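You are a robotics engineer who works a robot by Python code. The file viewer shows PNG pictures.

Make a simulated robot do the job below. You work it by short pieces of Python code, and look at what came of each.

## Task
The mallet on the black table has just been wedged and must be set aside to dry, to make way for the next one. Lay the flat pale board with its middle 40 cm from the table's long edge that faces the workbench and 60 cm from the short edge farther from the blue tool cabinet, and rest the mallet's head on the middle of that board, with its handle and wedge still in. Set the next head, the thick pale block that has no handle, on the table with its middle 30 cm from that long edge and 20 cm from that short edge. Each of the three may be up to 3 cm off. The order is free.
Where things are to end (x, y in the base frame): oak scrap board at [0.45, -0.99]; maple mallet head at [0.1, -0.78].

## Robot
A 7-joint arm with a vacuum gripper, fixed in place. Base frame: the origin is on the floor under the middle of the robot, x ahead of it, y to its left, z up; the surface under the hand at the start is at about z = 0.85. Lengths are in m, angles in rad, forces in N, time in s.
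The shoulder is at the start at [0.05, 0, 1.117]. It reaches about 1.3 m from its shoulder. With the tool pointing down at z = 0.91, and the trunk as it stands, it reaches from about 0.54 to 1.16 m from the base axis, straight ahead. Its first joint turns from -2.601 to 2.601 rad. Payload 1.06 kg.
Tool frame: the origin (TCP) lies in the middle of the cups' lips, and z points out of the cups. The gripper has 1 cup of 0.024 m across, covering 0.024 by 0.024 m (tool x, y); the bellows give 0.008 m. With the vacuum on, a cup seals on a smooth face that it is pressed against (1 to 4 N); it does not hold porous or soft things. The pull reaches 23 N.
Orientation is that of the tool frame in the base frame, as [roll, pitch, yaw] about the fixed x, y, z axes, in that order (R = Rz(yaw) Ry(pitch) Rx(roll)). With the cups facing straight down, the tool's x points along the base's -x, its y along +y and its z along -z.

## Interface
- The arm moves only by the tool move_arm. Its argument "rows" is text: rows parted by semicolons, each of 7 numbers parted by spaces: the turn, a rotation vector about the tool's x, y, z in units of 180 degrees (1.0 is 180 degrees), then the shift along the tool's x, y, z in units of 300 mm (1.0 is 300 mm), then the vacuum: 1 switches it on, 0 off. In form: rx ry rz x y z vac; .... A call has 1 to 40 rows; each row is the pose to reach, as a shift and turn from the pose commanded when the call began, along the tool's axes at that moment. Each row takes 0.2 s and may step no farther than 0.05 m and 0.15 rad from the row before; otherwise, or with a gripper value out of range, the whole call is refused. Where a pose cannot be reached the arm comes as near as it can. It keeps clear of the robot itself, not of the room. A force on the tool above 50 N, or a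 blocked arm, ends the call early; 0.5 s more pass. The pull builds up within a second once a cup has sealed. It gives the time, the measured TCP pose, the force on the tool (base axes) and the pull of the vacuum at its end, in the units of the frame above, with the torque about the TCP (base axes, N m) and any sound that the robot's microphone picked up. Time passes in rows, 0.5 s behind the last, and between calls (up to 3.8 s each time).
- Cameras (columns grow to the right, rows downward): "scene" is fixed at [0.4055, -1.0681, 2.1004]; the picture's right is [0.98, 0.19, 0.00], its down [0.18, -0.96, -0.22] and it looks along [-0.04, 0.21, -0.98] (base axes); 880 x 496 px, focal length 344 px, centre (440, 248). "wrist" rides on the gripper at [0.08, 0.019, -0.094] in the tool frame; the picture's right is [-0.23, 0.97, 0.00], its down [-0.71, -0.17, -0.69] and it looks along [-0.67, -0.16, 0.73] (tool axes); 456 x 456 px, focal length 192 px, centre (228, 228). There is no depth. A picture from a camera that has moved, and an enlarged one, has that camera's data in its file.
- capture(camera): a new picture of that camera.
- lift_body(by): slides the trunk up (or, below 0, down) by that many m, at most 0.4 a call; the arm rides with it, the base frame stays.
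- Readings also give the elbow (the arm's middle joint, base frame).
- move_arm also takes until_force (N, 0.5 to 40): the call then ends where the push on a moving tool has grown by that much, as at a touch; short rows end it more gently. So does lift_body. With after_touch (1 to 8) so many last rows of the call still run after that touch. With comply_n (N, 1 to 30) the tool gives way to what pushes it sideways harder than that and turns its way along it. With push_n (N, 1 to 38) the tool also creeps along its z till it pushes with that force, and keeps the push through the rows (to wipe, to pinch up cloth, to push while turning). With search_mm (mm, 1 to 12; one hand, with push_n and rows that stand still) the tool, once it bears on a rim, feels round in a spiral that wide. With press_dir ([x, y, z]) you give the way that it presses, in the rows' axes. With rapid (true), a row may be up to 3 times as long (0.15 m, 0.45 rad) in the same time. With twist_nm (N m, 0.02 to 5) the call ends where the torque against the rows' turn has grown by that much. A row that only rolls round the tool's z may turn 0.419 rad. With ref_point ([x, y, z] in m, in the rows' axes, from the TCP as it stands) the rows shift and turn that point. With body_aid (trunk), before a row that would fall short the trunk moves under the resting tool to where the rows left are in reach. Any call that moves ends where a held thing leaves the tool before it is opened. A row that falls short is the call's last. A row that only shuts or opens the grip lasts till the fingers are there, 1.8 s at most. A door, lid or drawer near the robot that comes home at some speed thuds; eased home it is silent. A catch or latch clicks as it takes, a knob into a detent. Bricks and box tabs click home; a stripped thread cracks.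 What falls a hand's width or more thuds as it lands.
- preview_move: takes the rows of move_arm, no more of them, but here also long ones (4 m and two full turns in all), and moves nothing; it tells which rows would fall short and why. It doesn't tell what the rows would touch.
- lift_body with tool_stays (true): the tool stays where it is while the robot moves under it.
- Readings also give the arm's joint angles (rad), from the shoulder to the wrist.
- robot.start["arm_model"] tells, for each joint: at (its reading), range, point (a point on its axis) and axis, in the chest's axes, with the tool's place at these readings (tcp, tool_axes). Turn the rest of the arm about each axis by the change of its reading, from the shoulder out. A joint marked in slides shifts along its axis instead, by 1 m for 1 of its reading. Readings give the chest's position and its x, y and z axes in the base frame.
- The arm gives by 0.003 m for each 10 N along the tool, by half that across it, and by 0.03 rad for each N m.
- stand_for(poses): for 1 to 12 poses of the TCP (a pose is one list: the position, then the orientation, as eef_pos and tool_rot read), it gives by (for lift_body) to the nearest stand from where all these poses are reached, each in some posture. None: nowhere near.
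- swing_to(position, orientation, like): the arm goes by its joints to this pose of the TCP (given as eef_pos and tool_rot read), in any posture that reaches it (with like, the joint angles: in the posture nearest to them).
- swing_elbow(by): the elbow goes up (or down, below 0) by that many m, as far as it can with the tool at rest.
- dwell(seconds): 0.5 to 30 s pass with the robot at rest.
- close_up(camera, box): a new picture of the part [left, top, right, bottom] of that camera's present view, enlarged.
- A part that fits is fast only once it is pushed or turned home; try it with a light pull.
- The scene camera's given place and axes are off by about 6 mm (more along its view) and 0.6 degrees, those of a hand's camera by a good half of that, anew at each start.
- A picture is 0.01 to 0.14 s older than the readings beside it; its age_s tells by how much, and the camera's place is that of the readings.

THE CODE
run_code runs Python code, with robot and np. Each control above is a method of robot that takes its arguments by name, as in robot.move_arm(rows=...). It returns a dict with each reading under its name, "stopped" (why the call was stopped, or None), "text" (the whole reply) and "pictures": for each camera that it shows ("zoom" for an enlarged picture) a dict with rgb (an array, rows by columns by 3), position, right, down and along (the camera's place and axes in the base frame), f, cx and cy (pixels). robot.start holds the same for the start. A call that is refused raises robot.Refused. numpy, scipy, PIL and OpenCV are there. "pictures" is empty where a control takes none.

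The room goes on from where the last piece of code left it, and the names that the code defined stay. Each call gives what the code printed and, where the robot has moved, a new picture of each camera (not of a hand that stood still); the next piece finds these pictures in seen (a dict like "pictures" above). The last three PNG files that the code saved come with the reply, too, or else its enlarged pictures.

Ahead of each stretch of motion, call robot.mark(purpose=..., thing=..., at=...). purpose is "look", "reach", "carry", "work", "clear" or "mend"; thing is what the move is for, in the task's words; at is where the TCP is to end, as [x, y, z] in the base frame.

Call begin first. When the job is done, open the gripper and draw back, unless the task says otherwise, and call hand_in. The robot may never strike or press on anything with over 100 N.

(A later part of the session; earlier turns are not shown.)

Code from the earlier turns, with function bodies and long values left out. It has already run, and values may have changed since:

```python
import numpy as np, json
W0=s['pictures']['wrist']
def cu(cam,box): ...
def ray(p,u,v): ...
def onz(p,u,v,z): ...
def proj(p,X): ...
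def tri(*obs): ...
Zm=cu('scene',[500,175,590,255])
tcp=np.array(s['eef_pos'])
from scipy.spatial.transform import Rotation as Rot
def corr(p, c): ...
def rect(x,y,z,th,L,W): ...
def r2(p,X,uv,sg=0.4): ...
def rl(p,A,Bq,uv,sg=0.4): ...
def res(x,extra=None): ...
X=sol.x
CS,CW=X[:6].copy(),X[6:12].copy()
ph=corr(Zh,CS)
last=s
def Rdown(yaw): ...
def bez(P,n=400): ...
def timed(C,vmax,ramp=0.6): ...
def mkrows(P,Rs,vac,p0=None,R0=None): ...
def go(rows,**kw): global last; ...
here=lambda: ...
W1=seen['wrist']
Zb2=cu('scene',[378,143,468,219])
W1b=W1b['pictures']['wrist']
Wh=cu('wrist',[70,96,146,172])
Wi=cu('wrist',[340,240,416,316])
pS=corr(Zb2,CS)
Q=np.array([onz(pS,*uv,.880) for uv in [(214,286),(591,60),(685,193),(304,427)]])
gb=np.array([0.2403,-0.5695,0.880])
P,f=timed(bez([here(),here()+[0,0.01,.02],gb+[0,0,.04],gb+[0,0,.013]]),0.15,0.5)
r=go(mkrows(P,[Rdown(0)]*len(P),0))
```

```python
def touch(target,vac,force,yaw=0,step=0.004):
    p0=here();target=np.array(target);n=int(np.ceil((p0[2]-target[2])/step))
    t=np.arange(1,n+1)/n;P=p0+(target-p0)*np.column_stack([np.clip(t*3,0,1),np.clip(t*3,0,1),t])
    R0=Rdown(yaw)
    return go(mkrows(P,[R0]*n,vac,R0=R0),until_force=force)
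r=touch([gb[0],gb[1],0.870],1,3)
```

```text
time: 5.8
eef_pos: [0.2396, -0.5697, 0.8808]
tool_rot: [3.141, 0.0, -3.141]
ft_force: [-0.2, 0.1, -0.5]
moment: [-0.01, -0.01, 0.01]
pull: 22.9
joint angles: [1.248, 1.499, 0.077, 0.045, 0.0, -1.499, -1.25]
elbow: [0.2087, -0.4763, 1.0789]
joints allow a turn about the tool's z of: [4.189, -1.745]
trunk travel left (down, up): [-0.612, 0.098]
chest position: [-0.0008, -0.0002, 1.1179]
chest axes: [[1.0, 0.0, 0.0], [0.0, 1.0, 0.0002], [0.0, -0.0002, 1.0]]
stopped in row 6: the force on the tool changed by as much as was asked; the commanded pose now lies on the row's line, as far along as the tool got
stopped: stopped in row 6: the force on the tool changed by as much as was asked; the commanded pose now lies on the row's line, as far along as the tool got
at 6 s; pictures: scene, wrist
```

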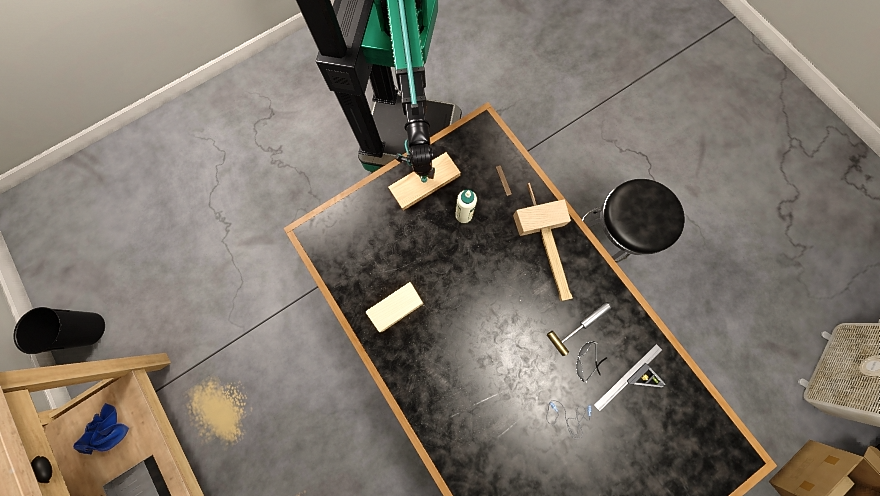

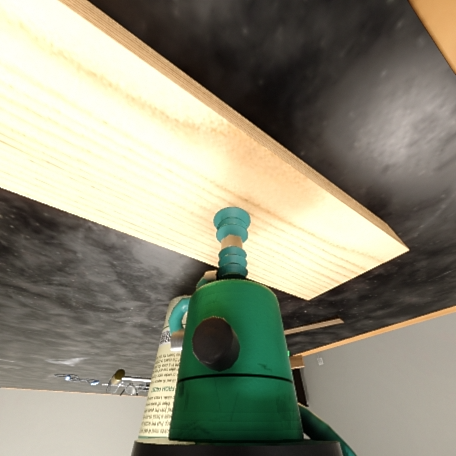

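```python
bot=X[36:39].copy();blk=X[24:30].copy();mal=X[30:36].copy()
def boxd(pts,c,th,hl):
    q=Rot.from_euler('z',-th).apply(np.atleast_2d(pts)-c);return np.linalg.norm(np.maximum(np.abs(q)-hl,0),axis=1)
def boxpts(c,th,hl,n=9):
    g=np.linspace(-1,1,n);q=np.array([[a,b,cc] for a in g for b in g for cc in (-1,1)])*hl
    return Rot.from_euler('z',th).apply(q)+c
botz=np.linspace(.851,1.091,49);botr=np.where(botz<1.03,.038,np.where(botz<1.055,.024,.01));botp=np.column_stack([np.full(49,bot[0]),np.full(49,bot[1]),botz])
def segd(pts,a,b):
    t=np.clip((pts-a)@(b-a)/((b-a)@(b-a)),0,1);return np.linalg.norm(pts-(a+t[:,None]*(b-a)),axis=1)
def armclear(p):
    sh=np.array([.05,0,last['chest position'][2]]);w=p+[0,0,.193]
    return (segd(botp,sh,w)-botr-.05).min(),(segd(botp,p+[0,0,.06],w)-botr-.095).min()
tb=np.array([0.452,-0.990,0.881])
p0=here()
C=bez([p0,p0+[0,0,.10],[.19,-.68,1.0],[.20,-.80,1.02],[.36,-.90,1.02],tb+[0,0,.14],tb+[0,0,.10],tb+[0,0,.015]])
P,f=timed(C,0.17,0.8)
for p in P:
    c=p-[0,0,.015];hl=np.array([.13,.05,.015])
    print(p,'bottle %.3f'%(boxd(botp,c,.775,hl)-botr).min(),'block %.3f'%boxd(boxpts(c,.775,hl),np.r_[blk[:2],.883],blk[3],np.array([.089,.043,.033])).min(),'arm %.3f %.3f'%armclear(p))
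rows=mkrows(P,[Rdown(0.02*a) for a in f],1,R0=Rdown(0))
print(robot.preview_move(rows=rows)['text'])
```

```text
[ 0.2396 -0.5697  0.8825] bottle 0.104 block 0.279 arm 0.117 0.066
[ 0.2393 -0.5704  0.8929] bottle 0.104 block 0.279 arm 0.120 0.066
[ 0.2371 -0.5762  0.9148] bottle 0.101 block 0.274 arm 0.126 0.065
[ 0.2319 -0.5933  0.9405] bottle 0.093 block 0.260 arm 0.135 0.062
[ 0.2273 -0.6189  0.9608] bottle 0.078 block 0.238 arm 0.141 0.058
[ 0.2258 -0.6484  0.9755] bottle 0.057 block 0.214 arm 0.142 0.054
[ 0.2284 -0.6796  0.9865] bottle 0.034 block 0.188 arm 0.143 0.051
[ 0.2352 -0.7109  0.9946] bottle 0.012 block 0.162 arm 0.144 0.049
[ 0.2459 -0.7416  1.0007] bottle 0.002 block 0.135 arm 0.144 0.050
[ 0.2597 -0.7713  1.0052] bottle 0.010 block 0.110 arm 0.140 0.053
[ 0.2762 -0.7999  1.0083] bottle 0.018 block 0.087 arm 0.133 0.058
[ 0.2948 -0.8272  1.0102] bottle 0.024 block 0.070 arm 0.125 0.067
[ 0.3151 -0.8533  1.0109] bottle 0.029 block 0.065 arm 0.116 0.078
[ 0.3367 -0.8784  1.0104] bottle 0.044 block 0.064 arm 0.105 0.092
[ 0.3593 -0.9025  1.0085] bottle 0.067 block 0.062 arm 0.094 0.108
[ 0.3825 -0.9258  1.0045] bottle 0.094 block 0.058 arm 0.083 0.126
[ 0.4059 -0.948   0.9973] bottle 0.122 block 0.051 arm 0.070 0.146
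[ 0.4283 -0.9685  0.9843] bottle 0.149 block 0.038 arm 0.056 0.166
[ 0.4451 -0.9837  0.9607] bottle 0.170 block 0.015 arm 0.040 0.182
[ 0.4512 -0.9892  0.9306] bottle 0.177 block 0.011 arm 0.028 0.188
[ 0.452  -0.99    0.9079] bottle 0.178 block 0.012 arm 0.023 0.189
[ 0.452  -0.99    0.8976] bottle 0.178 block 0.012 arm 0.021 0.189
[ 0.452 -0.99   0.896] bottle 0.178 block 0.012 arm 0.020 0.189
every row is in reach
at 6 s; pictures: scene, wrist
```

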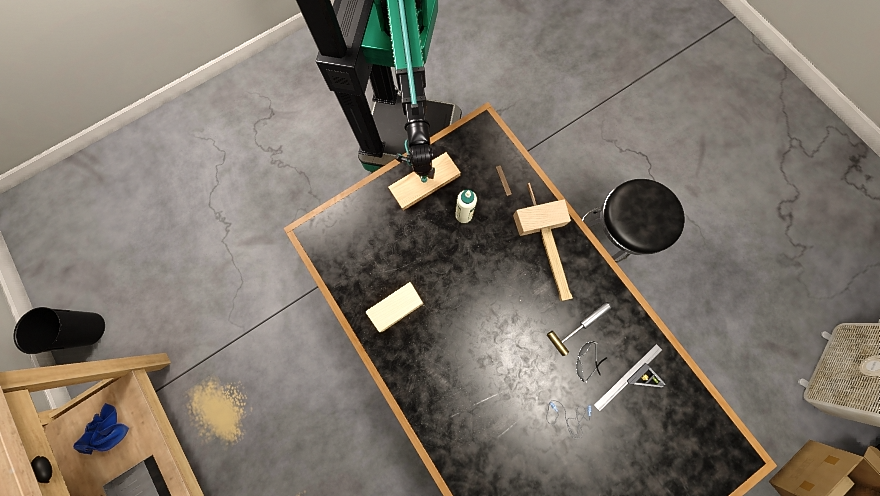

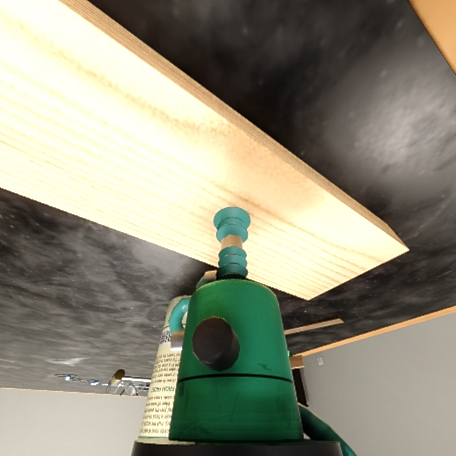

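```python
tb=np.array([0.455,-0.993,0.881])
C=bez([p0,p0+[0,0,.10],[.08,-.70,1.0],[.12,-.86,1.02],[.33,-.97,1.02],tb+[0,0,.14],tb+[0,0,.11],tb+[0,0,.018]])
P,f=timed(C,0.17,0.8)
cl=[]
for p,a in zip(P,f):
    c=p-[0,0,.015];hl=np.array([.13,.05,.015]);th=.764+.035*a
    cl.append([(boxd(botp,c,th,hl)-botr).min(),boxd(boxpts(c,th,hl),np.r_[blk[:2],.883],blk[3],np.array([.089,.043,.033])).min(),*armclear(p)])
cl=np.array(cl);print(len(P),cl.min(0),cl[-6:])
rows=mkrows(P,[Rdown(0.035*a) for a in f],1,R0=Rdown(0))
t=robot.preview_move(rows=rows)['text'];print(t)
if cl[:,0].min()>0.04 and cl[:,1].min()>0.015 and 'every row' in t:
    robot.mark(purpose='carry',thing='flat pale board',at=tb.tolist())
    go(rows)
    Zq=cu('scene',[360,245,500,345])
```

```text
25 [0.0676 0.0182 0.0202 0.0658] [[0.1592 0.0414 0.0617 0.1805]
 [0.1745 0.0214 0.0417 0.1889]
 [0.1795 0.0182 0.0278 0.1918]
 [0.18   0.0191 0.0225 0.1921]
 [0.1799 0.0192 0.0208 0.1921]
 [0.1799 0.0192 0.0202 0.1921]]
every row is in reach
time: 11.7
eef_pos: [0.4551, -0.9947, 0.8986]
tool_rot: [-3.138, -0.003, -3.107]
ft_force: [-0.1, -0.5, -5.2]
moment: [0.0, -0.01, 0.01]
pull: 22.9
joint angles: [1.182, 1.55, 0.309, 0.283, -0.003, -1.546, -1.216]
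elbow: [0.4173, -0.9007, 1.0942]
joints allow a turn about the tool's z of: [4.189, -1.745]
trunk travel left (down, up): [-0.612, 0.098]
chest position: [-0.0007, -0.0005, 1.1179]
chest axes: [[1.0, 0.0, -0.0002], [0.0, 1.0, 0.0005], [0.0002, -0.0005, 1.0]]
stopped: None
at 12 s; pictures: scene, wrist, 055_zoom.png
```

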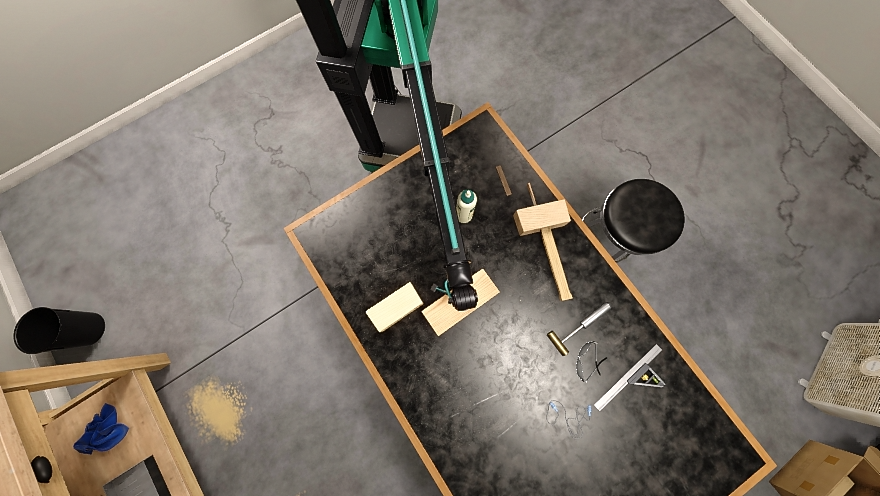

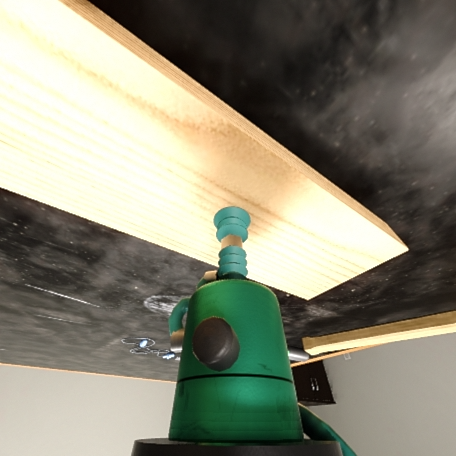

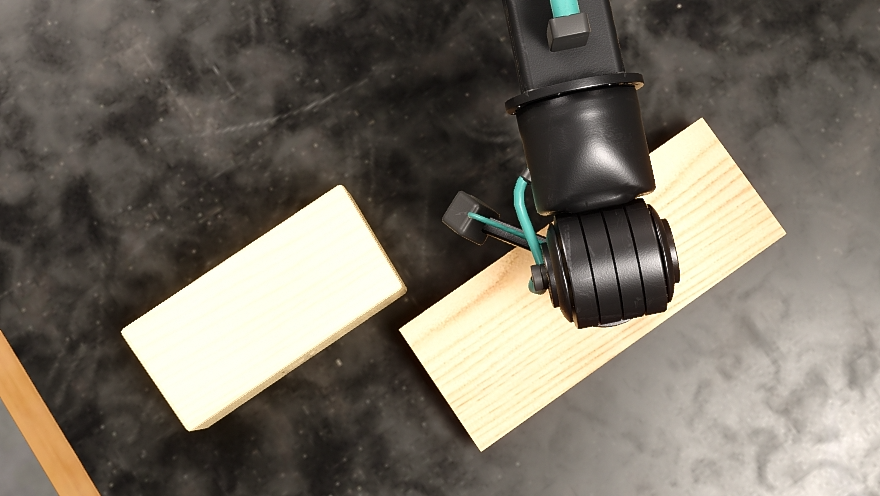

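```python
h=here()
r=touch([h[0],h[1]+0.002,0.872],1,4,yaw=0.035)
Zm2=cu('scene',[490,170,610,310])
```

```text
time: 13.7
eef_pos: [0.4542, -0.9906, 0.8806]
tool_rot: [-3.14, -0.003, -3.107]
ft_force: [1.3, 0.2, -3.1]
moment: [-0.01, -0.05, -0.03]
pull: 22.5
joint angles: [1.182, 1.531, 0.309, 0.283, -0.002, -1.529, -1.216]
elbow: [0.4147, -0.8961, 1.0813]
joints allow a turn about the tool's z of: [4.189, -1.745]
trunk travel left (down, up): [-0.612, 0.098]
chest position: [-0.0007, -0.0003, 1.1178]
chest axes: [[1.0, 0.0, -0.0001], [0.0, 1.0, 0.0003], [0.0001, -0.0003, 1.0]]
stopped in row 7: the force on the tool changed by as much as was asked; the commanded pose now lies on the row's line, as far along as the tool got
stopped: stopped in row 7: the force on the tool changed by as much as was asked; the commanded pose now lies on the row's line, as far along as the tool got
at 14 s; pictures: scene, wrist, 058_zoom.png
```

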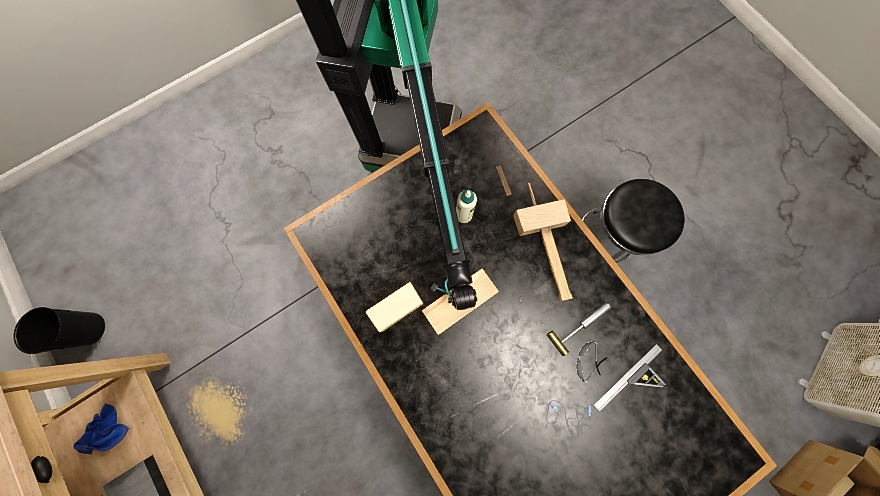

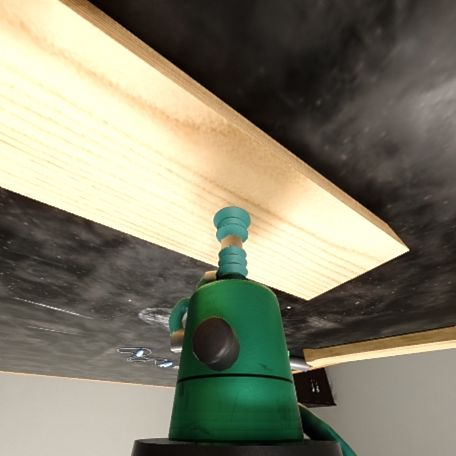

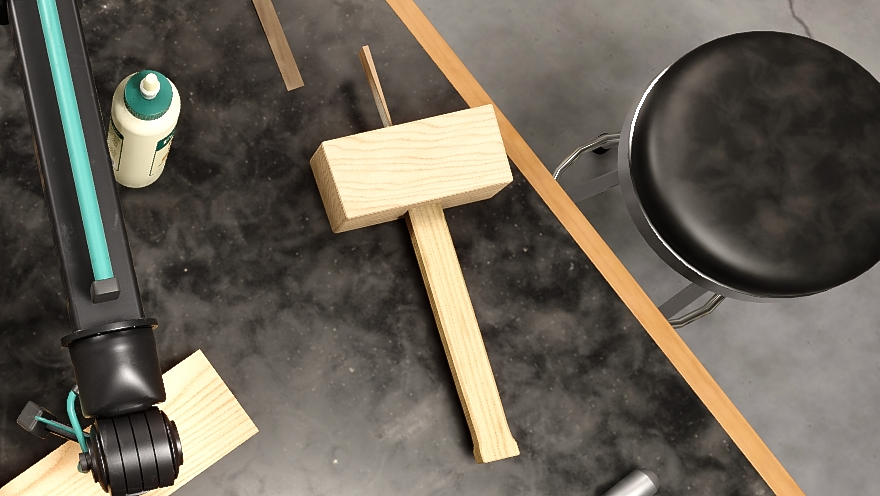

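```python
hd=np.array([np.sin(mal[3]),-np.cos(mal[3]),0])
gm=np.r_[mal[:2],.916]+0.024*hd
p0=here()
C=bez([p0,p0+[0,0,.12],p0+[0,0,.26],[.60,-.85,1.13],gm+[0,0,.17],gm+[0,0,.022]])
P,f=timed(C,0.21,0.6)
cl=np.array([armclear(p) for p in P]);print(np.c_[P,cl])
rows=mkrows(P,[Rdown(0.035)]*len(P),0,R0=Rdown(0.035))
t=robot.preview_move(rows=rows)['text'];print(t)
robot.mark(purpose='clear',thing='flat pale board',at=p0.tolist())
r=go('0 0 0 0 0 0 0; 0 0 0 0 0 0 0')
if r['pull']<1 and 'every row' in t and cl[5:,0].min()>0.04:
    robot.mark(purpose='reach',thing='mallet',at=gm.tolist())
    go(rows)
    Zm3=cu('scene',[400,170,620,345])
```

```text
[[ 0.4542 -0.9906  0.8841  0.0142  0.1897]
 [ 0.4543 -0.9905  0.904   0.0214  0.1896]
 [ 0.4554 -0.9894  0.9403  0.028   0.1886]
 [ 0.4597 -0.9849  0.9795  0.0399  0.1852]
 [ 0.4691 -0.975   1.0167  0.0537  0.1808]
 [ 0.4846 -0.9579  1.0487  0.0664  0.1747]
 [ 0.5055 -0.934   1.0724  0.0769  0.1662]
 [ 0.5291 -0.9057  1.0869  0.0856  0.1564]
 [ 0.5536 -0.8753  1.0939  0.0937  0.1472]
 [ 0.5779 -0.8439  1.0948  0.1022  0.1399]
 [ 0.6015 -0.8123  1.0906  0.1116  0.1352]
 [ 0.6241 -0.7808  1.082   0.1218  0.1335]
 [ 0.6453 -0.75    1.0687  0.1326  0.135 ]
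 [ 0.6647 -0.7207  1.0504  0.1434  0.1392]
 [ 0.6814 -0.6942  1.0261  0.1527  0.1452]
 [ 0.6939 -0.6734  0.9948  0.1588  0.1516]
 [ 0.7001 -0.6625  0.961   0.156   0.1564]
 [ 0.7011 -0.6606  0.9414  0.1503  0.1575]
 [ 0.7011 -0.6606  0.938   0.1492  0.1576]]
every row is in reach
time: 14.9
eef_pos: [0.4547, -0.9912, 0.8818]
tool_rot: [-3.14, -0.003, -3.107]
ft_force: [0.4, 0.3, 1.3]
mean force: [-0.05, 0.32, -1.49]
moment: [-0.01, -0.01, 0.02]
pull: 0.1
joint angles: [1.182, 1.532, 0.309, 0.283, -0.002, -1.531, -1.216]
elbow: [0.4183, -0.8998, 1.0792]
joints allow a turn about the tool's z of: [4.189, -1.745]
trunk travel left (down, up): [-0.612, 0.098]
chest position: [-0.0008, -0.0002, 1.1179]
chest axes: [[1.0, 0.0, 0.0], [0.0, 1.0, 0.0001], [0.0, -0.0001, 1.0]]
stopped: None
time: 18.9
eef_pos: [0.7024, -0.6601, 0.9378]
tool_rot: [-3.14, -0.003, -3.107]
ft_force: [0.0, 0.2, 0.5]
moment: [-0.02, -0.02, 0.02]
pull: 0.0
joint angles: [0.791, 1.587, 0.234, 0.213, -0.002, -1.587, -0.824]
elbow: [0.6327, -0.5892, 1.1281]
joints allow a turn about the tool's z of: [3.84, -2.094]
trunk travel left (down, up): [-0.612, 0.098]
chest position: [-0.0008, -0.0, 1.1179]
chest axes: [[1.0, 0.0, 0.0], [0.0, 1.0, 0.0], [0.0, 0.0, 1.0]]
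stopped: None
at 19 s; pictures: scene, wrist, 063_zoom.png
```

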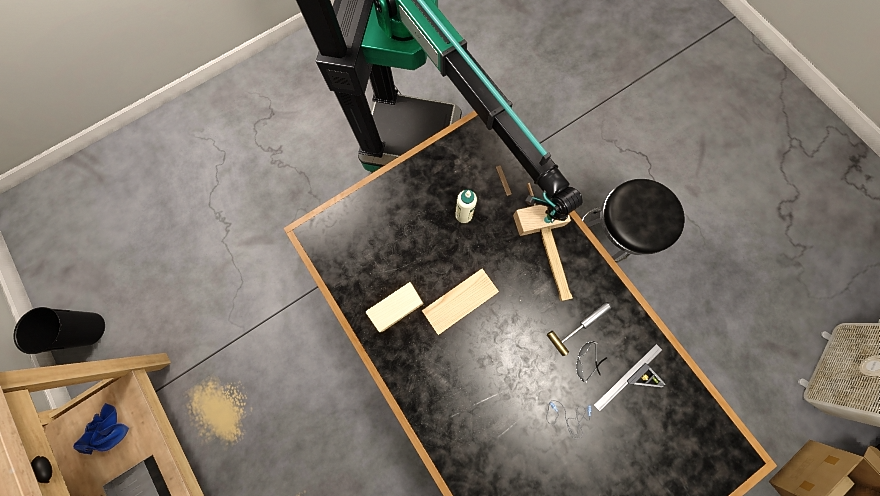

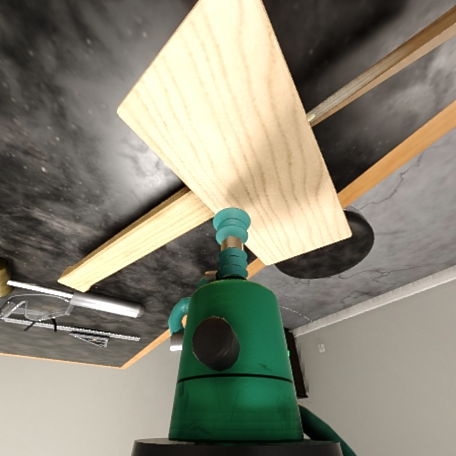

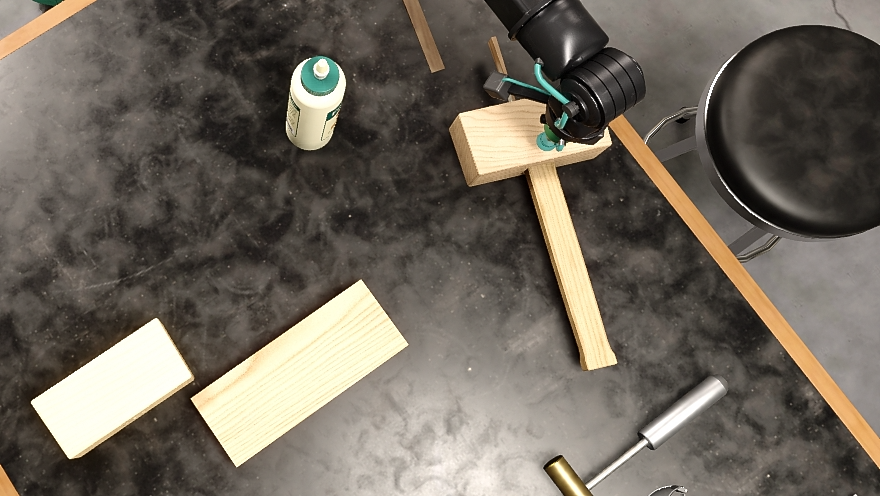

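```python
W2=corr(seen['wrist'],CW);pm=corr(Zm,CS)
for a,b in [((563,151),(352,237)),((599,286),(266,266)),((307,351),(116,111))]:
    print(tri((pm,*a),(W2,*b)),onz(W2,*b,.916))
print('handle end',tri((ph,454,438),(W2,57,281)),tri((ph,518,423),(W2,83,292)))
pz=corr(Zm3,CS)
Q=np.array([onz(pz,*uv,.880) for uv in [(191,399),(361,279),(409,344),(237,466)]]);print('board',Q.mean(0),np.arctan2(*(Q[1]+Q[2]-Q[0]-Q[3])[[1,0]]))
print(proj(pz,here()))
Wj=cu('wrist',[50,150,230,330]);Wk=cu('wrist',[290,0,456,166]);Zm4=cu('scene',[500,175,590,255])
print(proj(corr(Zm4,CS),here()))
print(seen['wrist']['position']-Rdown(.035).apply([.08,.019,-.094]))
```

```text
(array([ 0.7569, -0.5656,  0.9177]), [0.0003, 0.0003]) [ 0.7589 -0.5648  0.916 ]
(array([ 0.7869, -0.642 ,  0.9163]), [0.0002, 0.0002]) [ 0.7876 -0.6418  0.916 ]
(array([ 0.6293, -0.711 ,  0.9145]), [0.0009, 0.0009]) [ 0.63   -0.7103  0.916 ]
handle end (array([ 0.7981, -0.9235,  0.8936]), [0.0005, 0.0005]) (array([ 0.8313, -0.9089,  0.8944]), [0.0, 0.0])
board [ 0.4542 -0.9896  0.88  ] 0.7965808370377352
[548.0205 141.5008]
[459.2989 278.4758]
[ 0.7024 -0.6607  0.9373]
at 19 s; pictures: 065_zoom.png, 066_zoom.png, 067_zoom.png
```

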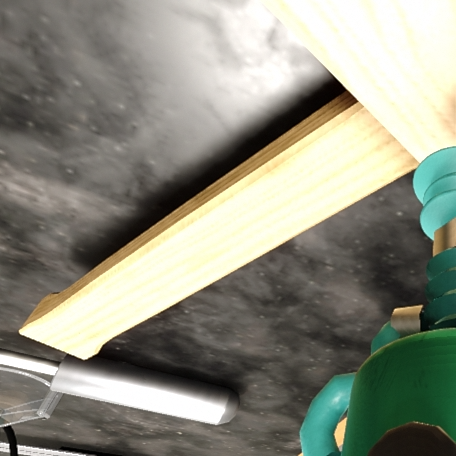

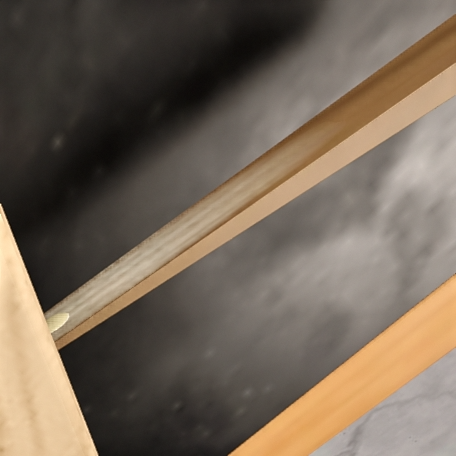

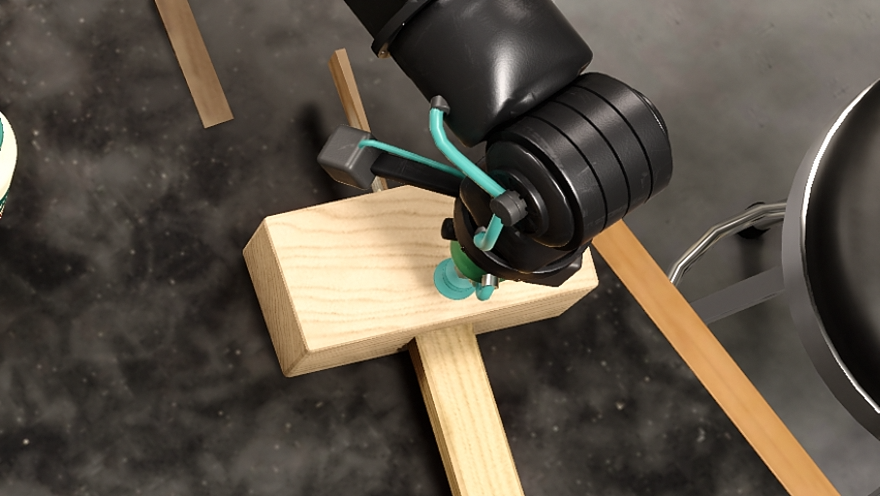

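```python
h=here()
r=touch([h[0],h[1],0.906],1,3,yaw=0.035)
```

```text
time: 20.8
eef_pos: [0.7014, -0.6616, 0.9178]
tool_rot: [-3.14, -0.001, -3.107]
ft_force: [0.5, 0.5, 1.2]
moment: [0.04, 0.0, -0.02]
pull: 22.5
joint angles: [0.792, 1.562, 0.236, 0.213, -0.002, -1.562, -0.826]
elbow: [0.6328, -0.5867, 1.1099]
joints allow a turn about the tool's z of: [3.84, -2.094]
trunk travel left (down, up): [-0.612, 0.098]
chest position: [-0.0008, -0.0, 1.1179]
chest axes: [[1.0, 0.0, 0.0], [0.0, 1.0, 0.0], [0.0, 0.0, 1.0]]
stopped in row 7: the force on the tool changed by as much as was asked; the commanded pose now lies on the row's line, as far along as the tool got
stopped: stopped in row 7: the force on the tool changed by as much as was asked; the commanded pose now lies on the row's line, as far along as the tool got
at 21 s; pictures: scene, wrist
```

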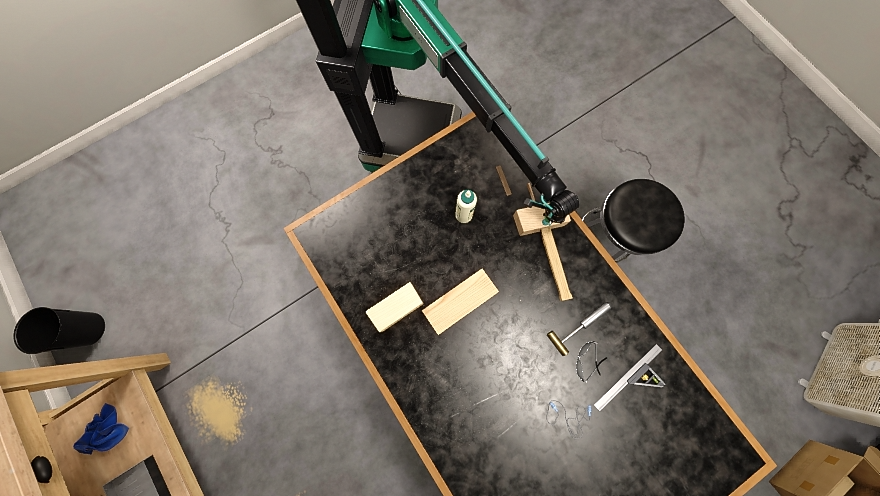

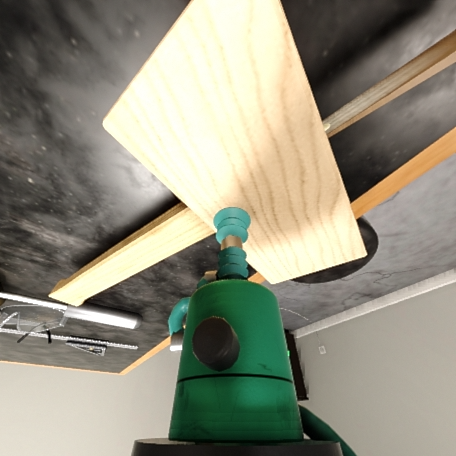

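```python
bc=np.array([0.4545,-0.990]);thb=0.797;thm=0.410;dy=thb-thm
tm=np.r_[bc+0.0248*np.array([np.sin(thb),-np.cos(thb)]),0.946]
def malletpts(p,th):
    a=np.array([np.cos(th),np.sin(th),0]);h_=np.array([np.sin(th),-np.cos(th),0]);c=p-0.0248*h_-[0,0,.033]
    return c,h_
def plan_m(p0):
    C=bez([p0,p0+[0,0,.10],[.72,-.76,1.08],[.62,-.92,1.08],tm+[0,0,.17],tm+[0,0,.10],tm+[0,0,.02]])
    P,f=timed(C,0.13,1.0)
    g=np.clip((f-.08)/.8,0,1);g=g*g*(3-2*g)
    cl=[]
    for p,a in zip(P,g):
        th=thm+dy*a;c,h_=malletpts(p,th)
        cl.append([(boxd(botp,c,th,np.array([.09,.043,.033]))-botr).min(),(segd(botp,c-.145*h_,c+.31*h_)-botr-.015).min(),*armclear(p)])
    return P,g,np.array(cl)
P,g,cl=plan_m(here()+[0,0,.018]);print(len(P),cl.min(0));print(np.c_[P,cl][-14:])
t=robot.preview_move(rows=mkrows(P,[Rdown(.035+dy*a) for a in g],1,R0=Rdown(.035)))['text'];print(t)
robot.mark(purpose='carry',thing='mallet',at=tm.tolist())
p0=here()
r=go(mkrows([p0+[0,0,d] for d in (.002,.006,.012,.017,.02)],[Rdown(.035)]*5,1,R0=Rdown(.035)))
if r['pull']>20 and np.hypot(*r['moment'][:2])<0.07 and -10.5<r['ft_force'][2]<-5 and 'every row' in t and cl.min()>0.018:
    P,g,cl=plan_m(here())
    go(mkrows(P,[Rdown(.035+dy*a) for a in g],1,R0=Rdown(.035)))
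    Zq=cu('scene',[400,250,550,380])
```

```text
27 [0.134  0.0664 0.0319 0.1578]
[[ 0.6128 -0.8698  1.0756  0.1742  0.0671  0.0892  0.171 ]
 [ 0.597  -0.8899  1.0775  0.1815  0.0664  0.0834  0.1753]
 [ 0.5803 -0.9094  1.0783  0.1859  0.0726  0.0789  0.1805]
 [ 0.563  -0.9283  1.0779  0.1878  0.0845  0.0756  0.1863]
 [ 0.5451 -0.9465  1.0757  0.1875  0.1004  0.0734  0.1927]
 [ 0.5267 -0.9639  1.0712  0.1874  0.1185  0.0719  0.1992]
 [ 0.5084 -0.9799  1.0631  0.1897  0.1373  0.0702  0.2053]
 [ 0.4916 -0.9934  1.0494  0.1935  0.1545  0.0667  0.2098]
 [ 0.4795 -1.0025  1.0289  0.197   0.1664  0.0596  0.2114]
 [ 0.4738 -1.0063  1.0051  0.1987  0.1715  0.0494  0.2105]
 [ 0.4724 -1.0072  0.985   0.1991  0.1727  0.0403  0.2095]
 [ 0.4722 -1.0073  0.9722  0.1992  0.1729  0.0346  0.2091]
 [ 0.4722 -1.0073  0.9668  0.1992  0.1729  0.0323  0.209 ]
 [ 0.4722 -1.0073  0.966   0.1992  0.1729  0.0319  0.209 ]]
every row is in reach
time: 22.1
eef_pos: [0.7033, -0.6615, 0.9366]
tool_rot: [-3.14, -0.003, -3.107]
ft_force: [0.4, 0.7, -8.4]
moment: [-0.01, 0.01, -0.01]
pull: 22.5
joint angles: [0.791, 1.587, 0.236, 0.213, -0.003, -1.585, -0.824]
elbow: [0.6341, -0.5867, 1.1294]
joints allow a turn about the tool's z of: [3.84, -2.094]
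trunk travel left (down, up): [-0.612, 0.098]
chest position: [-0.0, -0.0011, 1.1176]
chest axes: [[1.0, 0.0, -0.0005], [0.0, 1.0, 0.0005], [0.0005, -0.0005, 1.0]]
stopped: None
time: 28.0
eef_pos: [0.4717, -1.0081, 0.9657]
tool_rot: [3.14, -0.003, -2.718]
ft_force: [1.2, 0.4, -8.0]
moment: [-0.02, 0.03, -0.03]
pull: 23.4
joint angles: [1.175, 1.611, 0.316, 0.297, -0.002, -1.611, -1.599]
elbow: [0.4318, -0.9143, 1.1555]
joints allow a turn about the tool's z of: [4.538, -1.396]
trunk travel left (down, up): [-0.612, 0.098]
chest position: [-0.0002, -0.0014, 1.1176]
chest axes: [[1.0, 0.0, -0.0003], [0.0, 1.0, 0.0008], [0.0003, -0.0008, 1.0]]
stopped: None
at 28 s; pictures: scene, wrist, 073_zoom.png
```

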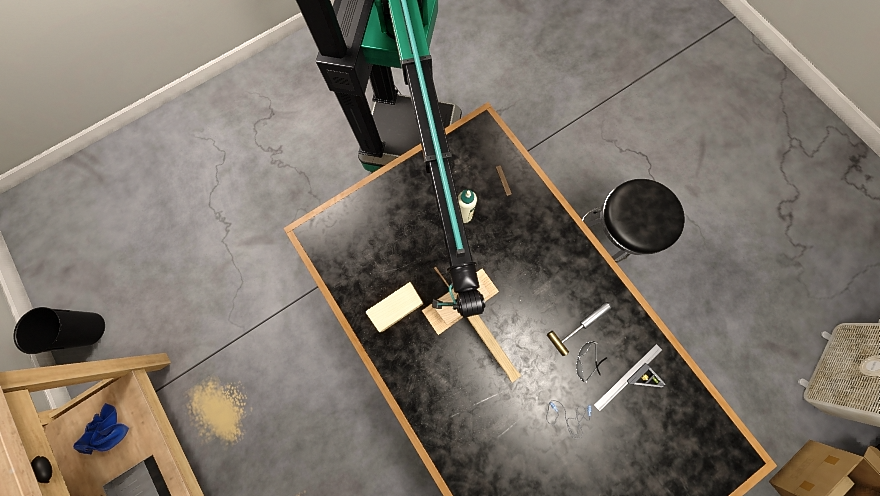

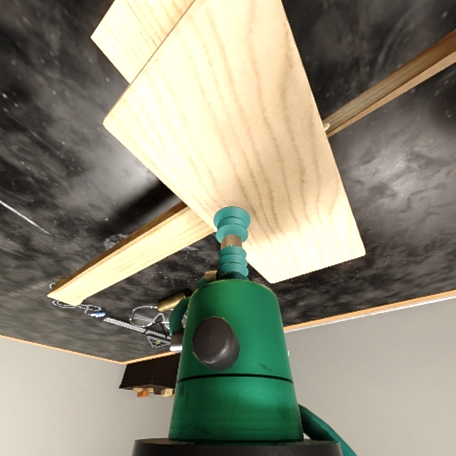

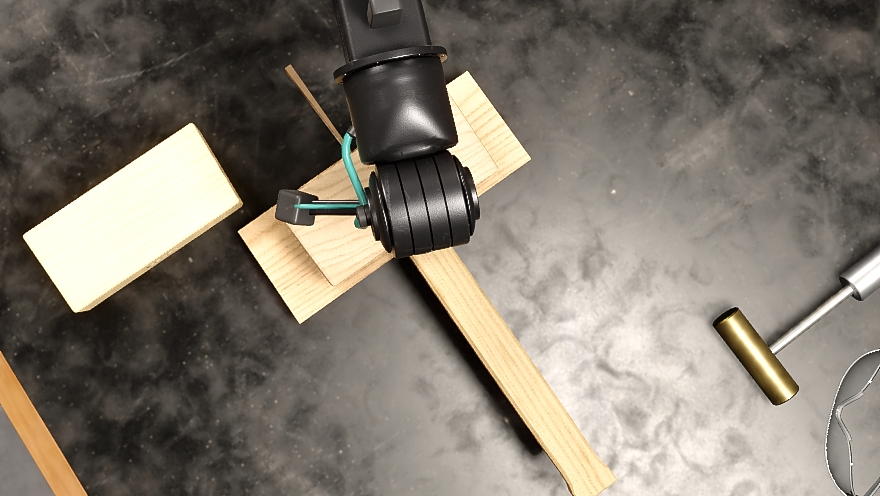

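```python
yw=.035+dy
h=here()
r=touch([h[0],h[1],0.936],1,7,yaw=yw,step=0.0035)
```

```text
time: 30.2
eef_pos: [0.4708, -1.0081, 0.9478]
tool_rot: [3.14, -0.001, -2.718]
ft_force: [-1.5, 0.2, -5.8]
moment: [-0.03, 0.0, -0.01]
pull: 23.0
joint angles: [1.175, 1.593, 0.316, 0.297, 0.0, -1.593, -1.599]
elbow: [0.4304, -0.9161, 1.1376]
joints allow a turn about the tool's z of: [4.538, -1.396]
trunk travel left (down, up): [-0.612, 0.098]
chest position: [-0.0003, -0.0011, 1.1175]
chest axes: [[1.0, 0.0, -0.0002], [0.0, 1.0, 0.0005], [0.0002, -0.0005, 1.0]]
stopped in row 9: the force on the tool changed by as much as was asked; the commanded pose now lies on the row's line, as far along as the tool got
stopped: stopped in row 9: the force on the tool changed by as much as was asked; the commanded pose now lies on the row's line, as far along as the tool got
at 30 s; pictures: scene, wrist
```

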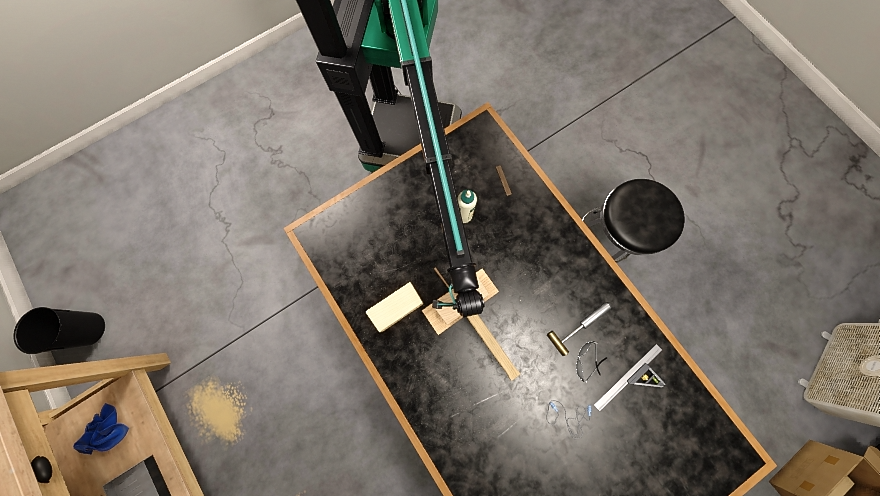

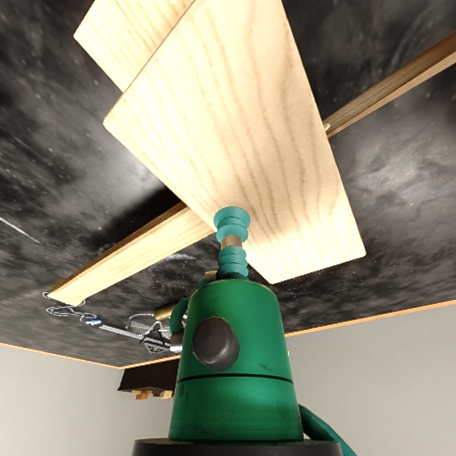

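```python
gk=np.array([0.2375,-1.055,0.917])
robot.mark(purpose='clear',thing='mallet',at=here().tolist())
r=go('0 0 0 0 0 0 0; 0 0 0 0 0 0 0')
p0=here()
C=bez([p0,p0+[0,0,.10],gk+[0,0,.13],gk+[0,0,.018]])
P,f=timed(C,0.2,0.6)
print(np.array([armclear(p) for p in P]).min(0))
rows=mkrows(P,[Rdown(yw)]*len(P),0,R0=Rdown(yw))
t=robot.preview_move(rows=rows)['text'];print(t)
if r['pull']<1 and 'every row' in t:
    robot.mark(purpose='reach',thing='next head (thick pale block)',at=gk.tolist())
    go(rows)
    Zq=cu('scene',[350,255,540,390])
```

```text
time: 31.4
eef_pos: [0.471, -1.0079, 0.9473]
tool_rot: [3.14, -0.001, -2.718]
ft_force: [0.6, -0.1, 0.0]
mean force: [0.06, -0.22, -1.17]
moment: [-0.02, 0.0, -0.02]
pull: 0.1
joint angles: [1.175, 1.592, 0.316, 0.297, 0.0, -1.593, -1.599]
elbow: [0.4314, -0.9146, 1.1382]
joints allow a turn about the tool's z of: [4.538, -1.396]
trunk travel left (down, up): [-0.612, 0.098]
chest position: [-0.0005, -0.0008, 1.1176]
chest axes: [[1.0, 0.0, 0.0], [0.0, 1.0, 0.0001], [0.0, -0.0001, 1.0]]
stopped: None
[0.0268 0.2094]
every row is in reach
time: 34.0
eef_pos: [0.2364, -1.0527, 0.9357]
tool_rot: [3.14, -0.001, -2.718]
ft_force: [-0.1, -1.4, -0.6]
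moment: [0.01, 0.0, 0.03]
pull: 0.1
joint angles: [1.395, 1.581, 0.304, 0.286, 0.0, -1.583, -1.819]
elbow: [0.2194, -0.9528, 1.1257]
joints allow a turn about the tool's z of: [4.712, -1.047]
trunk travel left (down, up): [-0.612, 0.098]
chest position: [-0.0005, -0.0008, 1.1176]
chest axes: [[1.0, 0.0, 0.0], [0.0, 1.0, 0.0002], [0.0, -0.0002, 1.0]]
stopped: None
at 34 s; pictures: scene, wrist, 080_zoom.png
```

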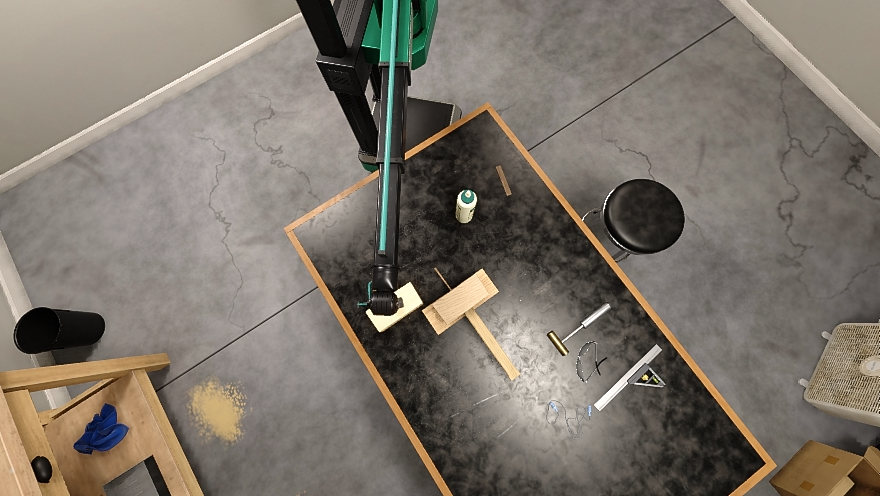

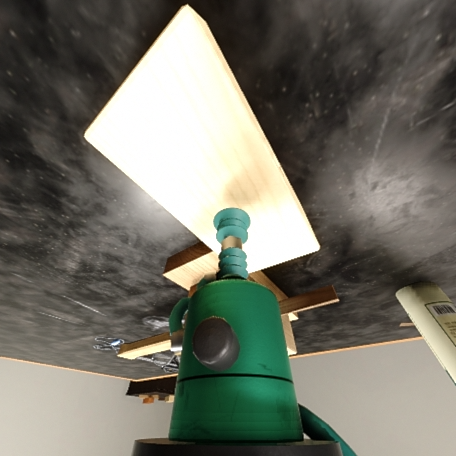

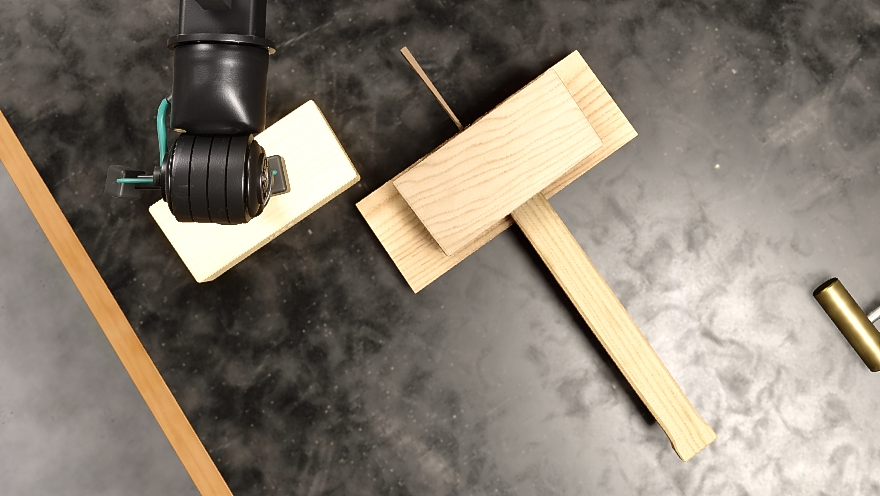

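```python
W3=corr(seen['wrist'],CW)
Q=np.array([onz(W3,*uv,.917) for uv in [(186,3),(320,250),(83,136)]]);c=(Q[1]+Q[2])/2;print(Q,c)
if np.linalg.norm(c[:2]-gk[:2])<0.006:
    r=touch([gk[0],gk[1],0.906],1,3,yaw=yw)
```

```text
[[ 0.1442 -1.091   0.917 ]
 [ 0.272  -0.9639  0.917 ]
 [ 0.2046 -1.1466  0.917 ]] [ 0.2383 -1.0552  0.917 ]
time: 35.7
eef_pos: [0.2376, -1.0564, 0.9168]
tool_rot: [3.14, -0.001, -2.718]
ft_force: [0.6, -0.7, -2.0]
moment: [-0.03, -0.02, 0.02]
pull: 22.3
joint angles: [1.395, 1.564, 0.305, 0.288, 0.0, -1.566, -1.819]
elbow: [0.2203, -0.9576, 1.1113]
joints allow a turn about the tool's z of: [4.712, -1.047]
trunk travel left (down, up): [-0.612, 0.098]
chest position: [-0.0005, -0.0008, 1.1176]
chest axes: [[1.0, 0.0, 0.0], [0.0, 1.0, 0.0002], [0.0, -0.0002, 1.0]]
stopped in row 6: the force on the tool changed by as much as was asked; the commanded pose now lies on the row's line, as far along as the tool got
stopped: stopped in row 6: the force on the tool changed by as much as was asked; the commanded pose now lies on the row's line, as far along as the tool got
at 36 s; pictures: scene, wrist
```

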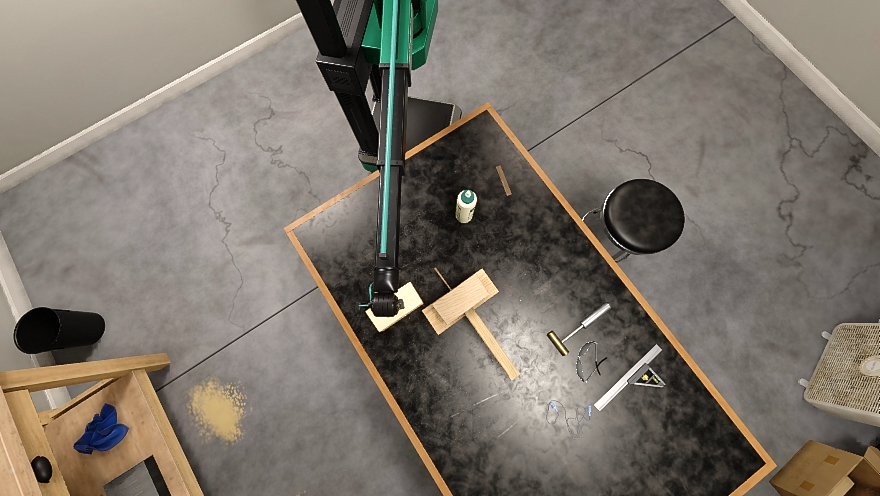

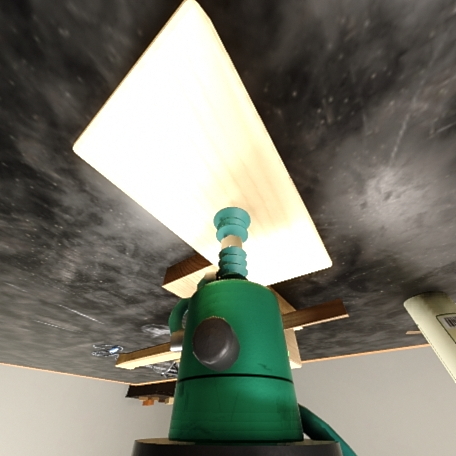

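```python
tk=np.array([0.103,-0.780,0.917])
p0=here()
C=bez([p0,p0+[0,0,.11],tk+[0,0,.12],tk+[0,0,.016]])
P,f=timed(C,0.16,0.8)
rows=mkrows(P,[Rdown(yw)]*len(P),1,R0=Rdown(yw))
t=robot.preview_move(rows=rows)['text'];print(t)
robot.mark(purpose='carry',thing='next head (thick pale block)',at=tk.tolist())
if 'every row' in t:
    r=go(rows)
    if r['stopped'] is None and r['pull']>20:
        h=here();r=touch([h[0],h[1],0.907],1,6,yaw=yw,step=0.0035)
```

```text
every row is in reach
time: 39.2
eef_pos: [0.1044, -0.7796, 0.9335]
tool_rot: [3.14, -0.001, -2.718]
ft_force: [1.0, -0.7, -5.9]
moment: [0.0, 0.02, -0.04]
pull: 23.1
joint angles: [1.501, 1.583, 0.159, 0.143, -0.002, -1.585, -1.925]
elbow: [0.0973, -0.6803, 1.1252]
joints allow a turn about the tool's z of: [4.887, -1.047]
trunk travel left (down, up): [-0.612, 0.098]
chest position: [-0.0005, -0.0011, 1.1176]
chest axes: [[1.0, 0.0, 0.0], [0.0, 1.0, 0.0005], [0.0, -0.0005, 1.0]]
stopped: None
time: 41.0
eef_pos: [0.1059, -0.781, 0.9182]
tool_rot: [3.14, -0.001, -2.718]
ft_force: [0.2, 1.1, -4.6]
moment: [-0.03, -0.03, 0.0]
pull: 23.1
joint angles: [1.501, 1.562, 0.159, 0.143, 0.0, -1.564, -1.925]
elbow: [0.0959, -0.6806, 1.1122]
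joints allow a turn about the tool's z of: [4.887, -1.047]
trunk travel left (down, up): [-0.612, 0.098]
chest position: [-0.0005, -0.0008, 1.1175]
chest axes: [[1.0, 0.0, 0.0], [0.0, 1.0, 0.0002], [0.0, -0.0002, 1.0]]
stopped in row 7: the force on the tool changed by as much as was asked; the commanded pose now lies on the row's line, as far along as the tool got
stopped: stopped in row 7: the force on the tool changed by as much as was asked; the commanded pose now lies on the row's line, as far along as the tool got
at 41 s; pictures: scene, wrist
```

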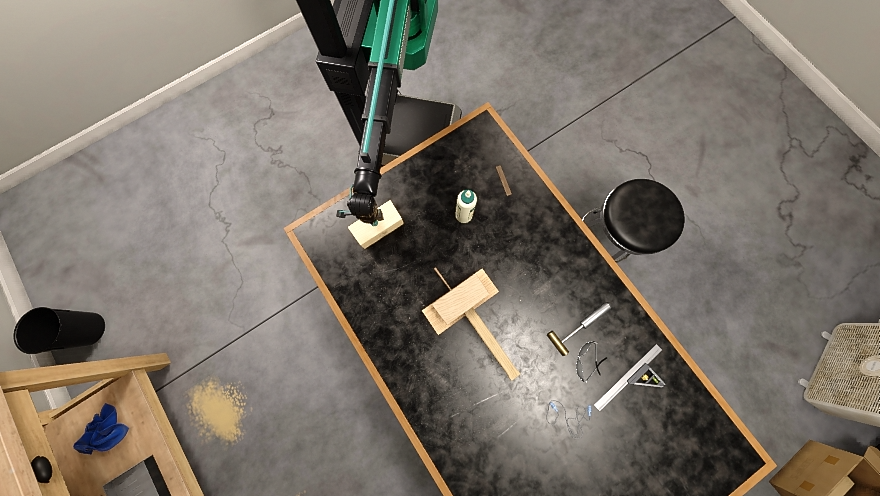

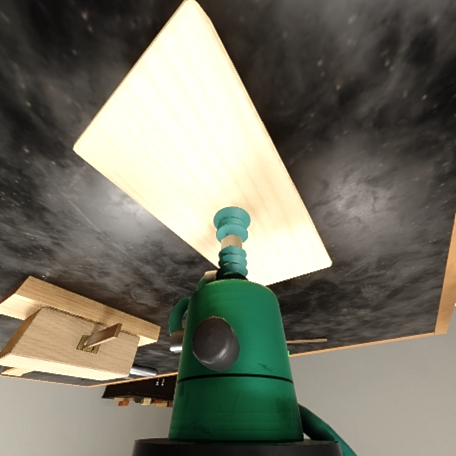

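```python
end=here()+[0,0.04,0.17]
robot.mark(purpose='clear',thing='next head (thick pale block)',at=end.tolist())
r=go('0 0 0 0 0 0 0; 0 0 0 0 0 0 0')
if r['pull']<1:
    p0=here();P,f=timed(bez([p0,p0+[0,0,.1],end]),0.2,0.6)
    go(mkrows(P,[Rdown(yw)]*len(P),0,R0=Rdown(yw)))
Ze=cu('scene',[330,180,430,260]);Zf=cu('scene',[400,255,550,390])
```

```text
time: 42.6
eef_pos: [0.1058, -0.7812, 0.9178]
tool_rot: [3.14, -0.001, -2.718]
ft_force: [-0.1, -0.1, 0.2]
mean force: [0.13, -0.07, -1.04]
moment: [0.0, -0.02, 0.0]
pull: 0.1
joint angles: [1.501, 1.562, 0.159, 0.143, 0.0, -1.564, -1.925]
elbow: [0.0959, -0.6806, 1.1122]
joints allow a turn about the tool's z of: [4.887, -1.047]
trunk travel left (down, up): [-0.612, 0.098]
chest position: [-0.0005, -0.0007, 1.1176]
chest axes: [[1.0, 0.0, 0.0], [0.0, 1.0, 0.0001], [0.0, -0.0001, 1.0]]
stopped: None
time: 44.6
eef_pos: [0.1048, -0.7386, 1.087]
tool_rot: [3.14, -0.001, -2.718]
ft_force: [0.2, -0.2, 0.4]
moment: [0.01, 0.03, -0.03]
pull: 0.0
joint angles: [1.497, 1.789, 0.147, 0.133, 0.0, -1.791, -1.922]
elbow: [0.0977, -0.6403, 1.2601]
joints allow a turn about the tool's z of: [4.887, -1.047]
trunk travel left (down, up): [-0.612, 0.098]
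chest position: [-0.0009, -0.0006, 1.1162]
chest axes: [[1.0, 0.0, 0.0001], [0.0, 1.0, 0.0001], [-0.0001, -0.0001, 1.0]]
stopped: None
at 45 s; pictures: scene, wrist, 090_zoom.png, 091_zoom.png
```

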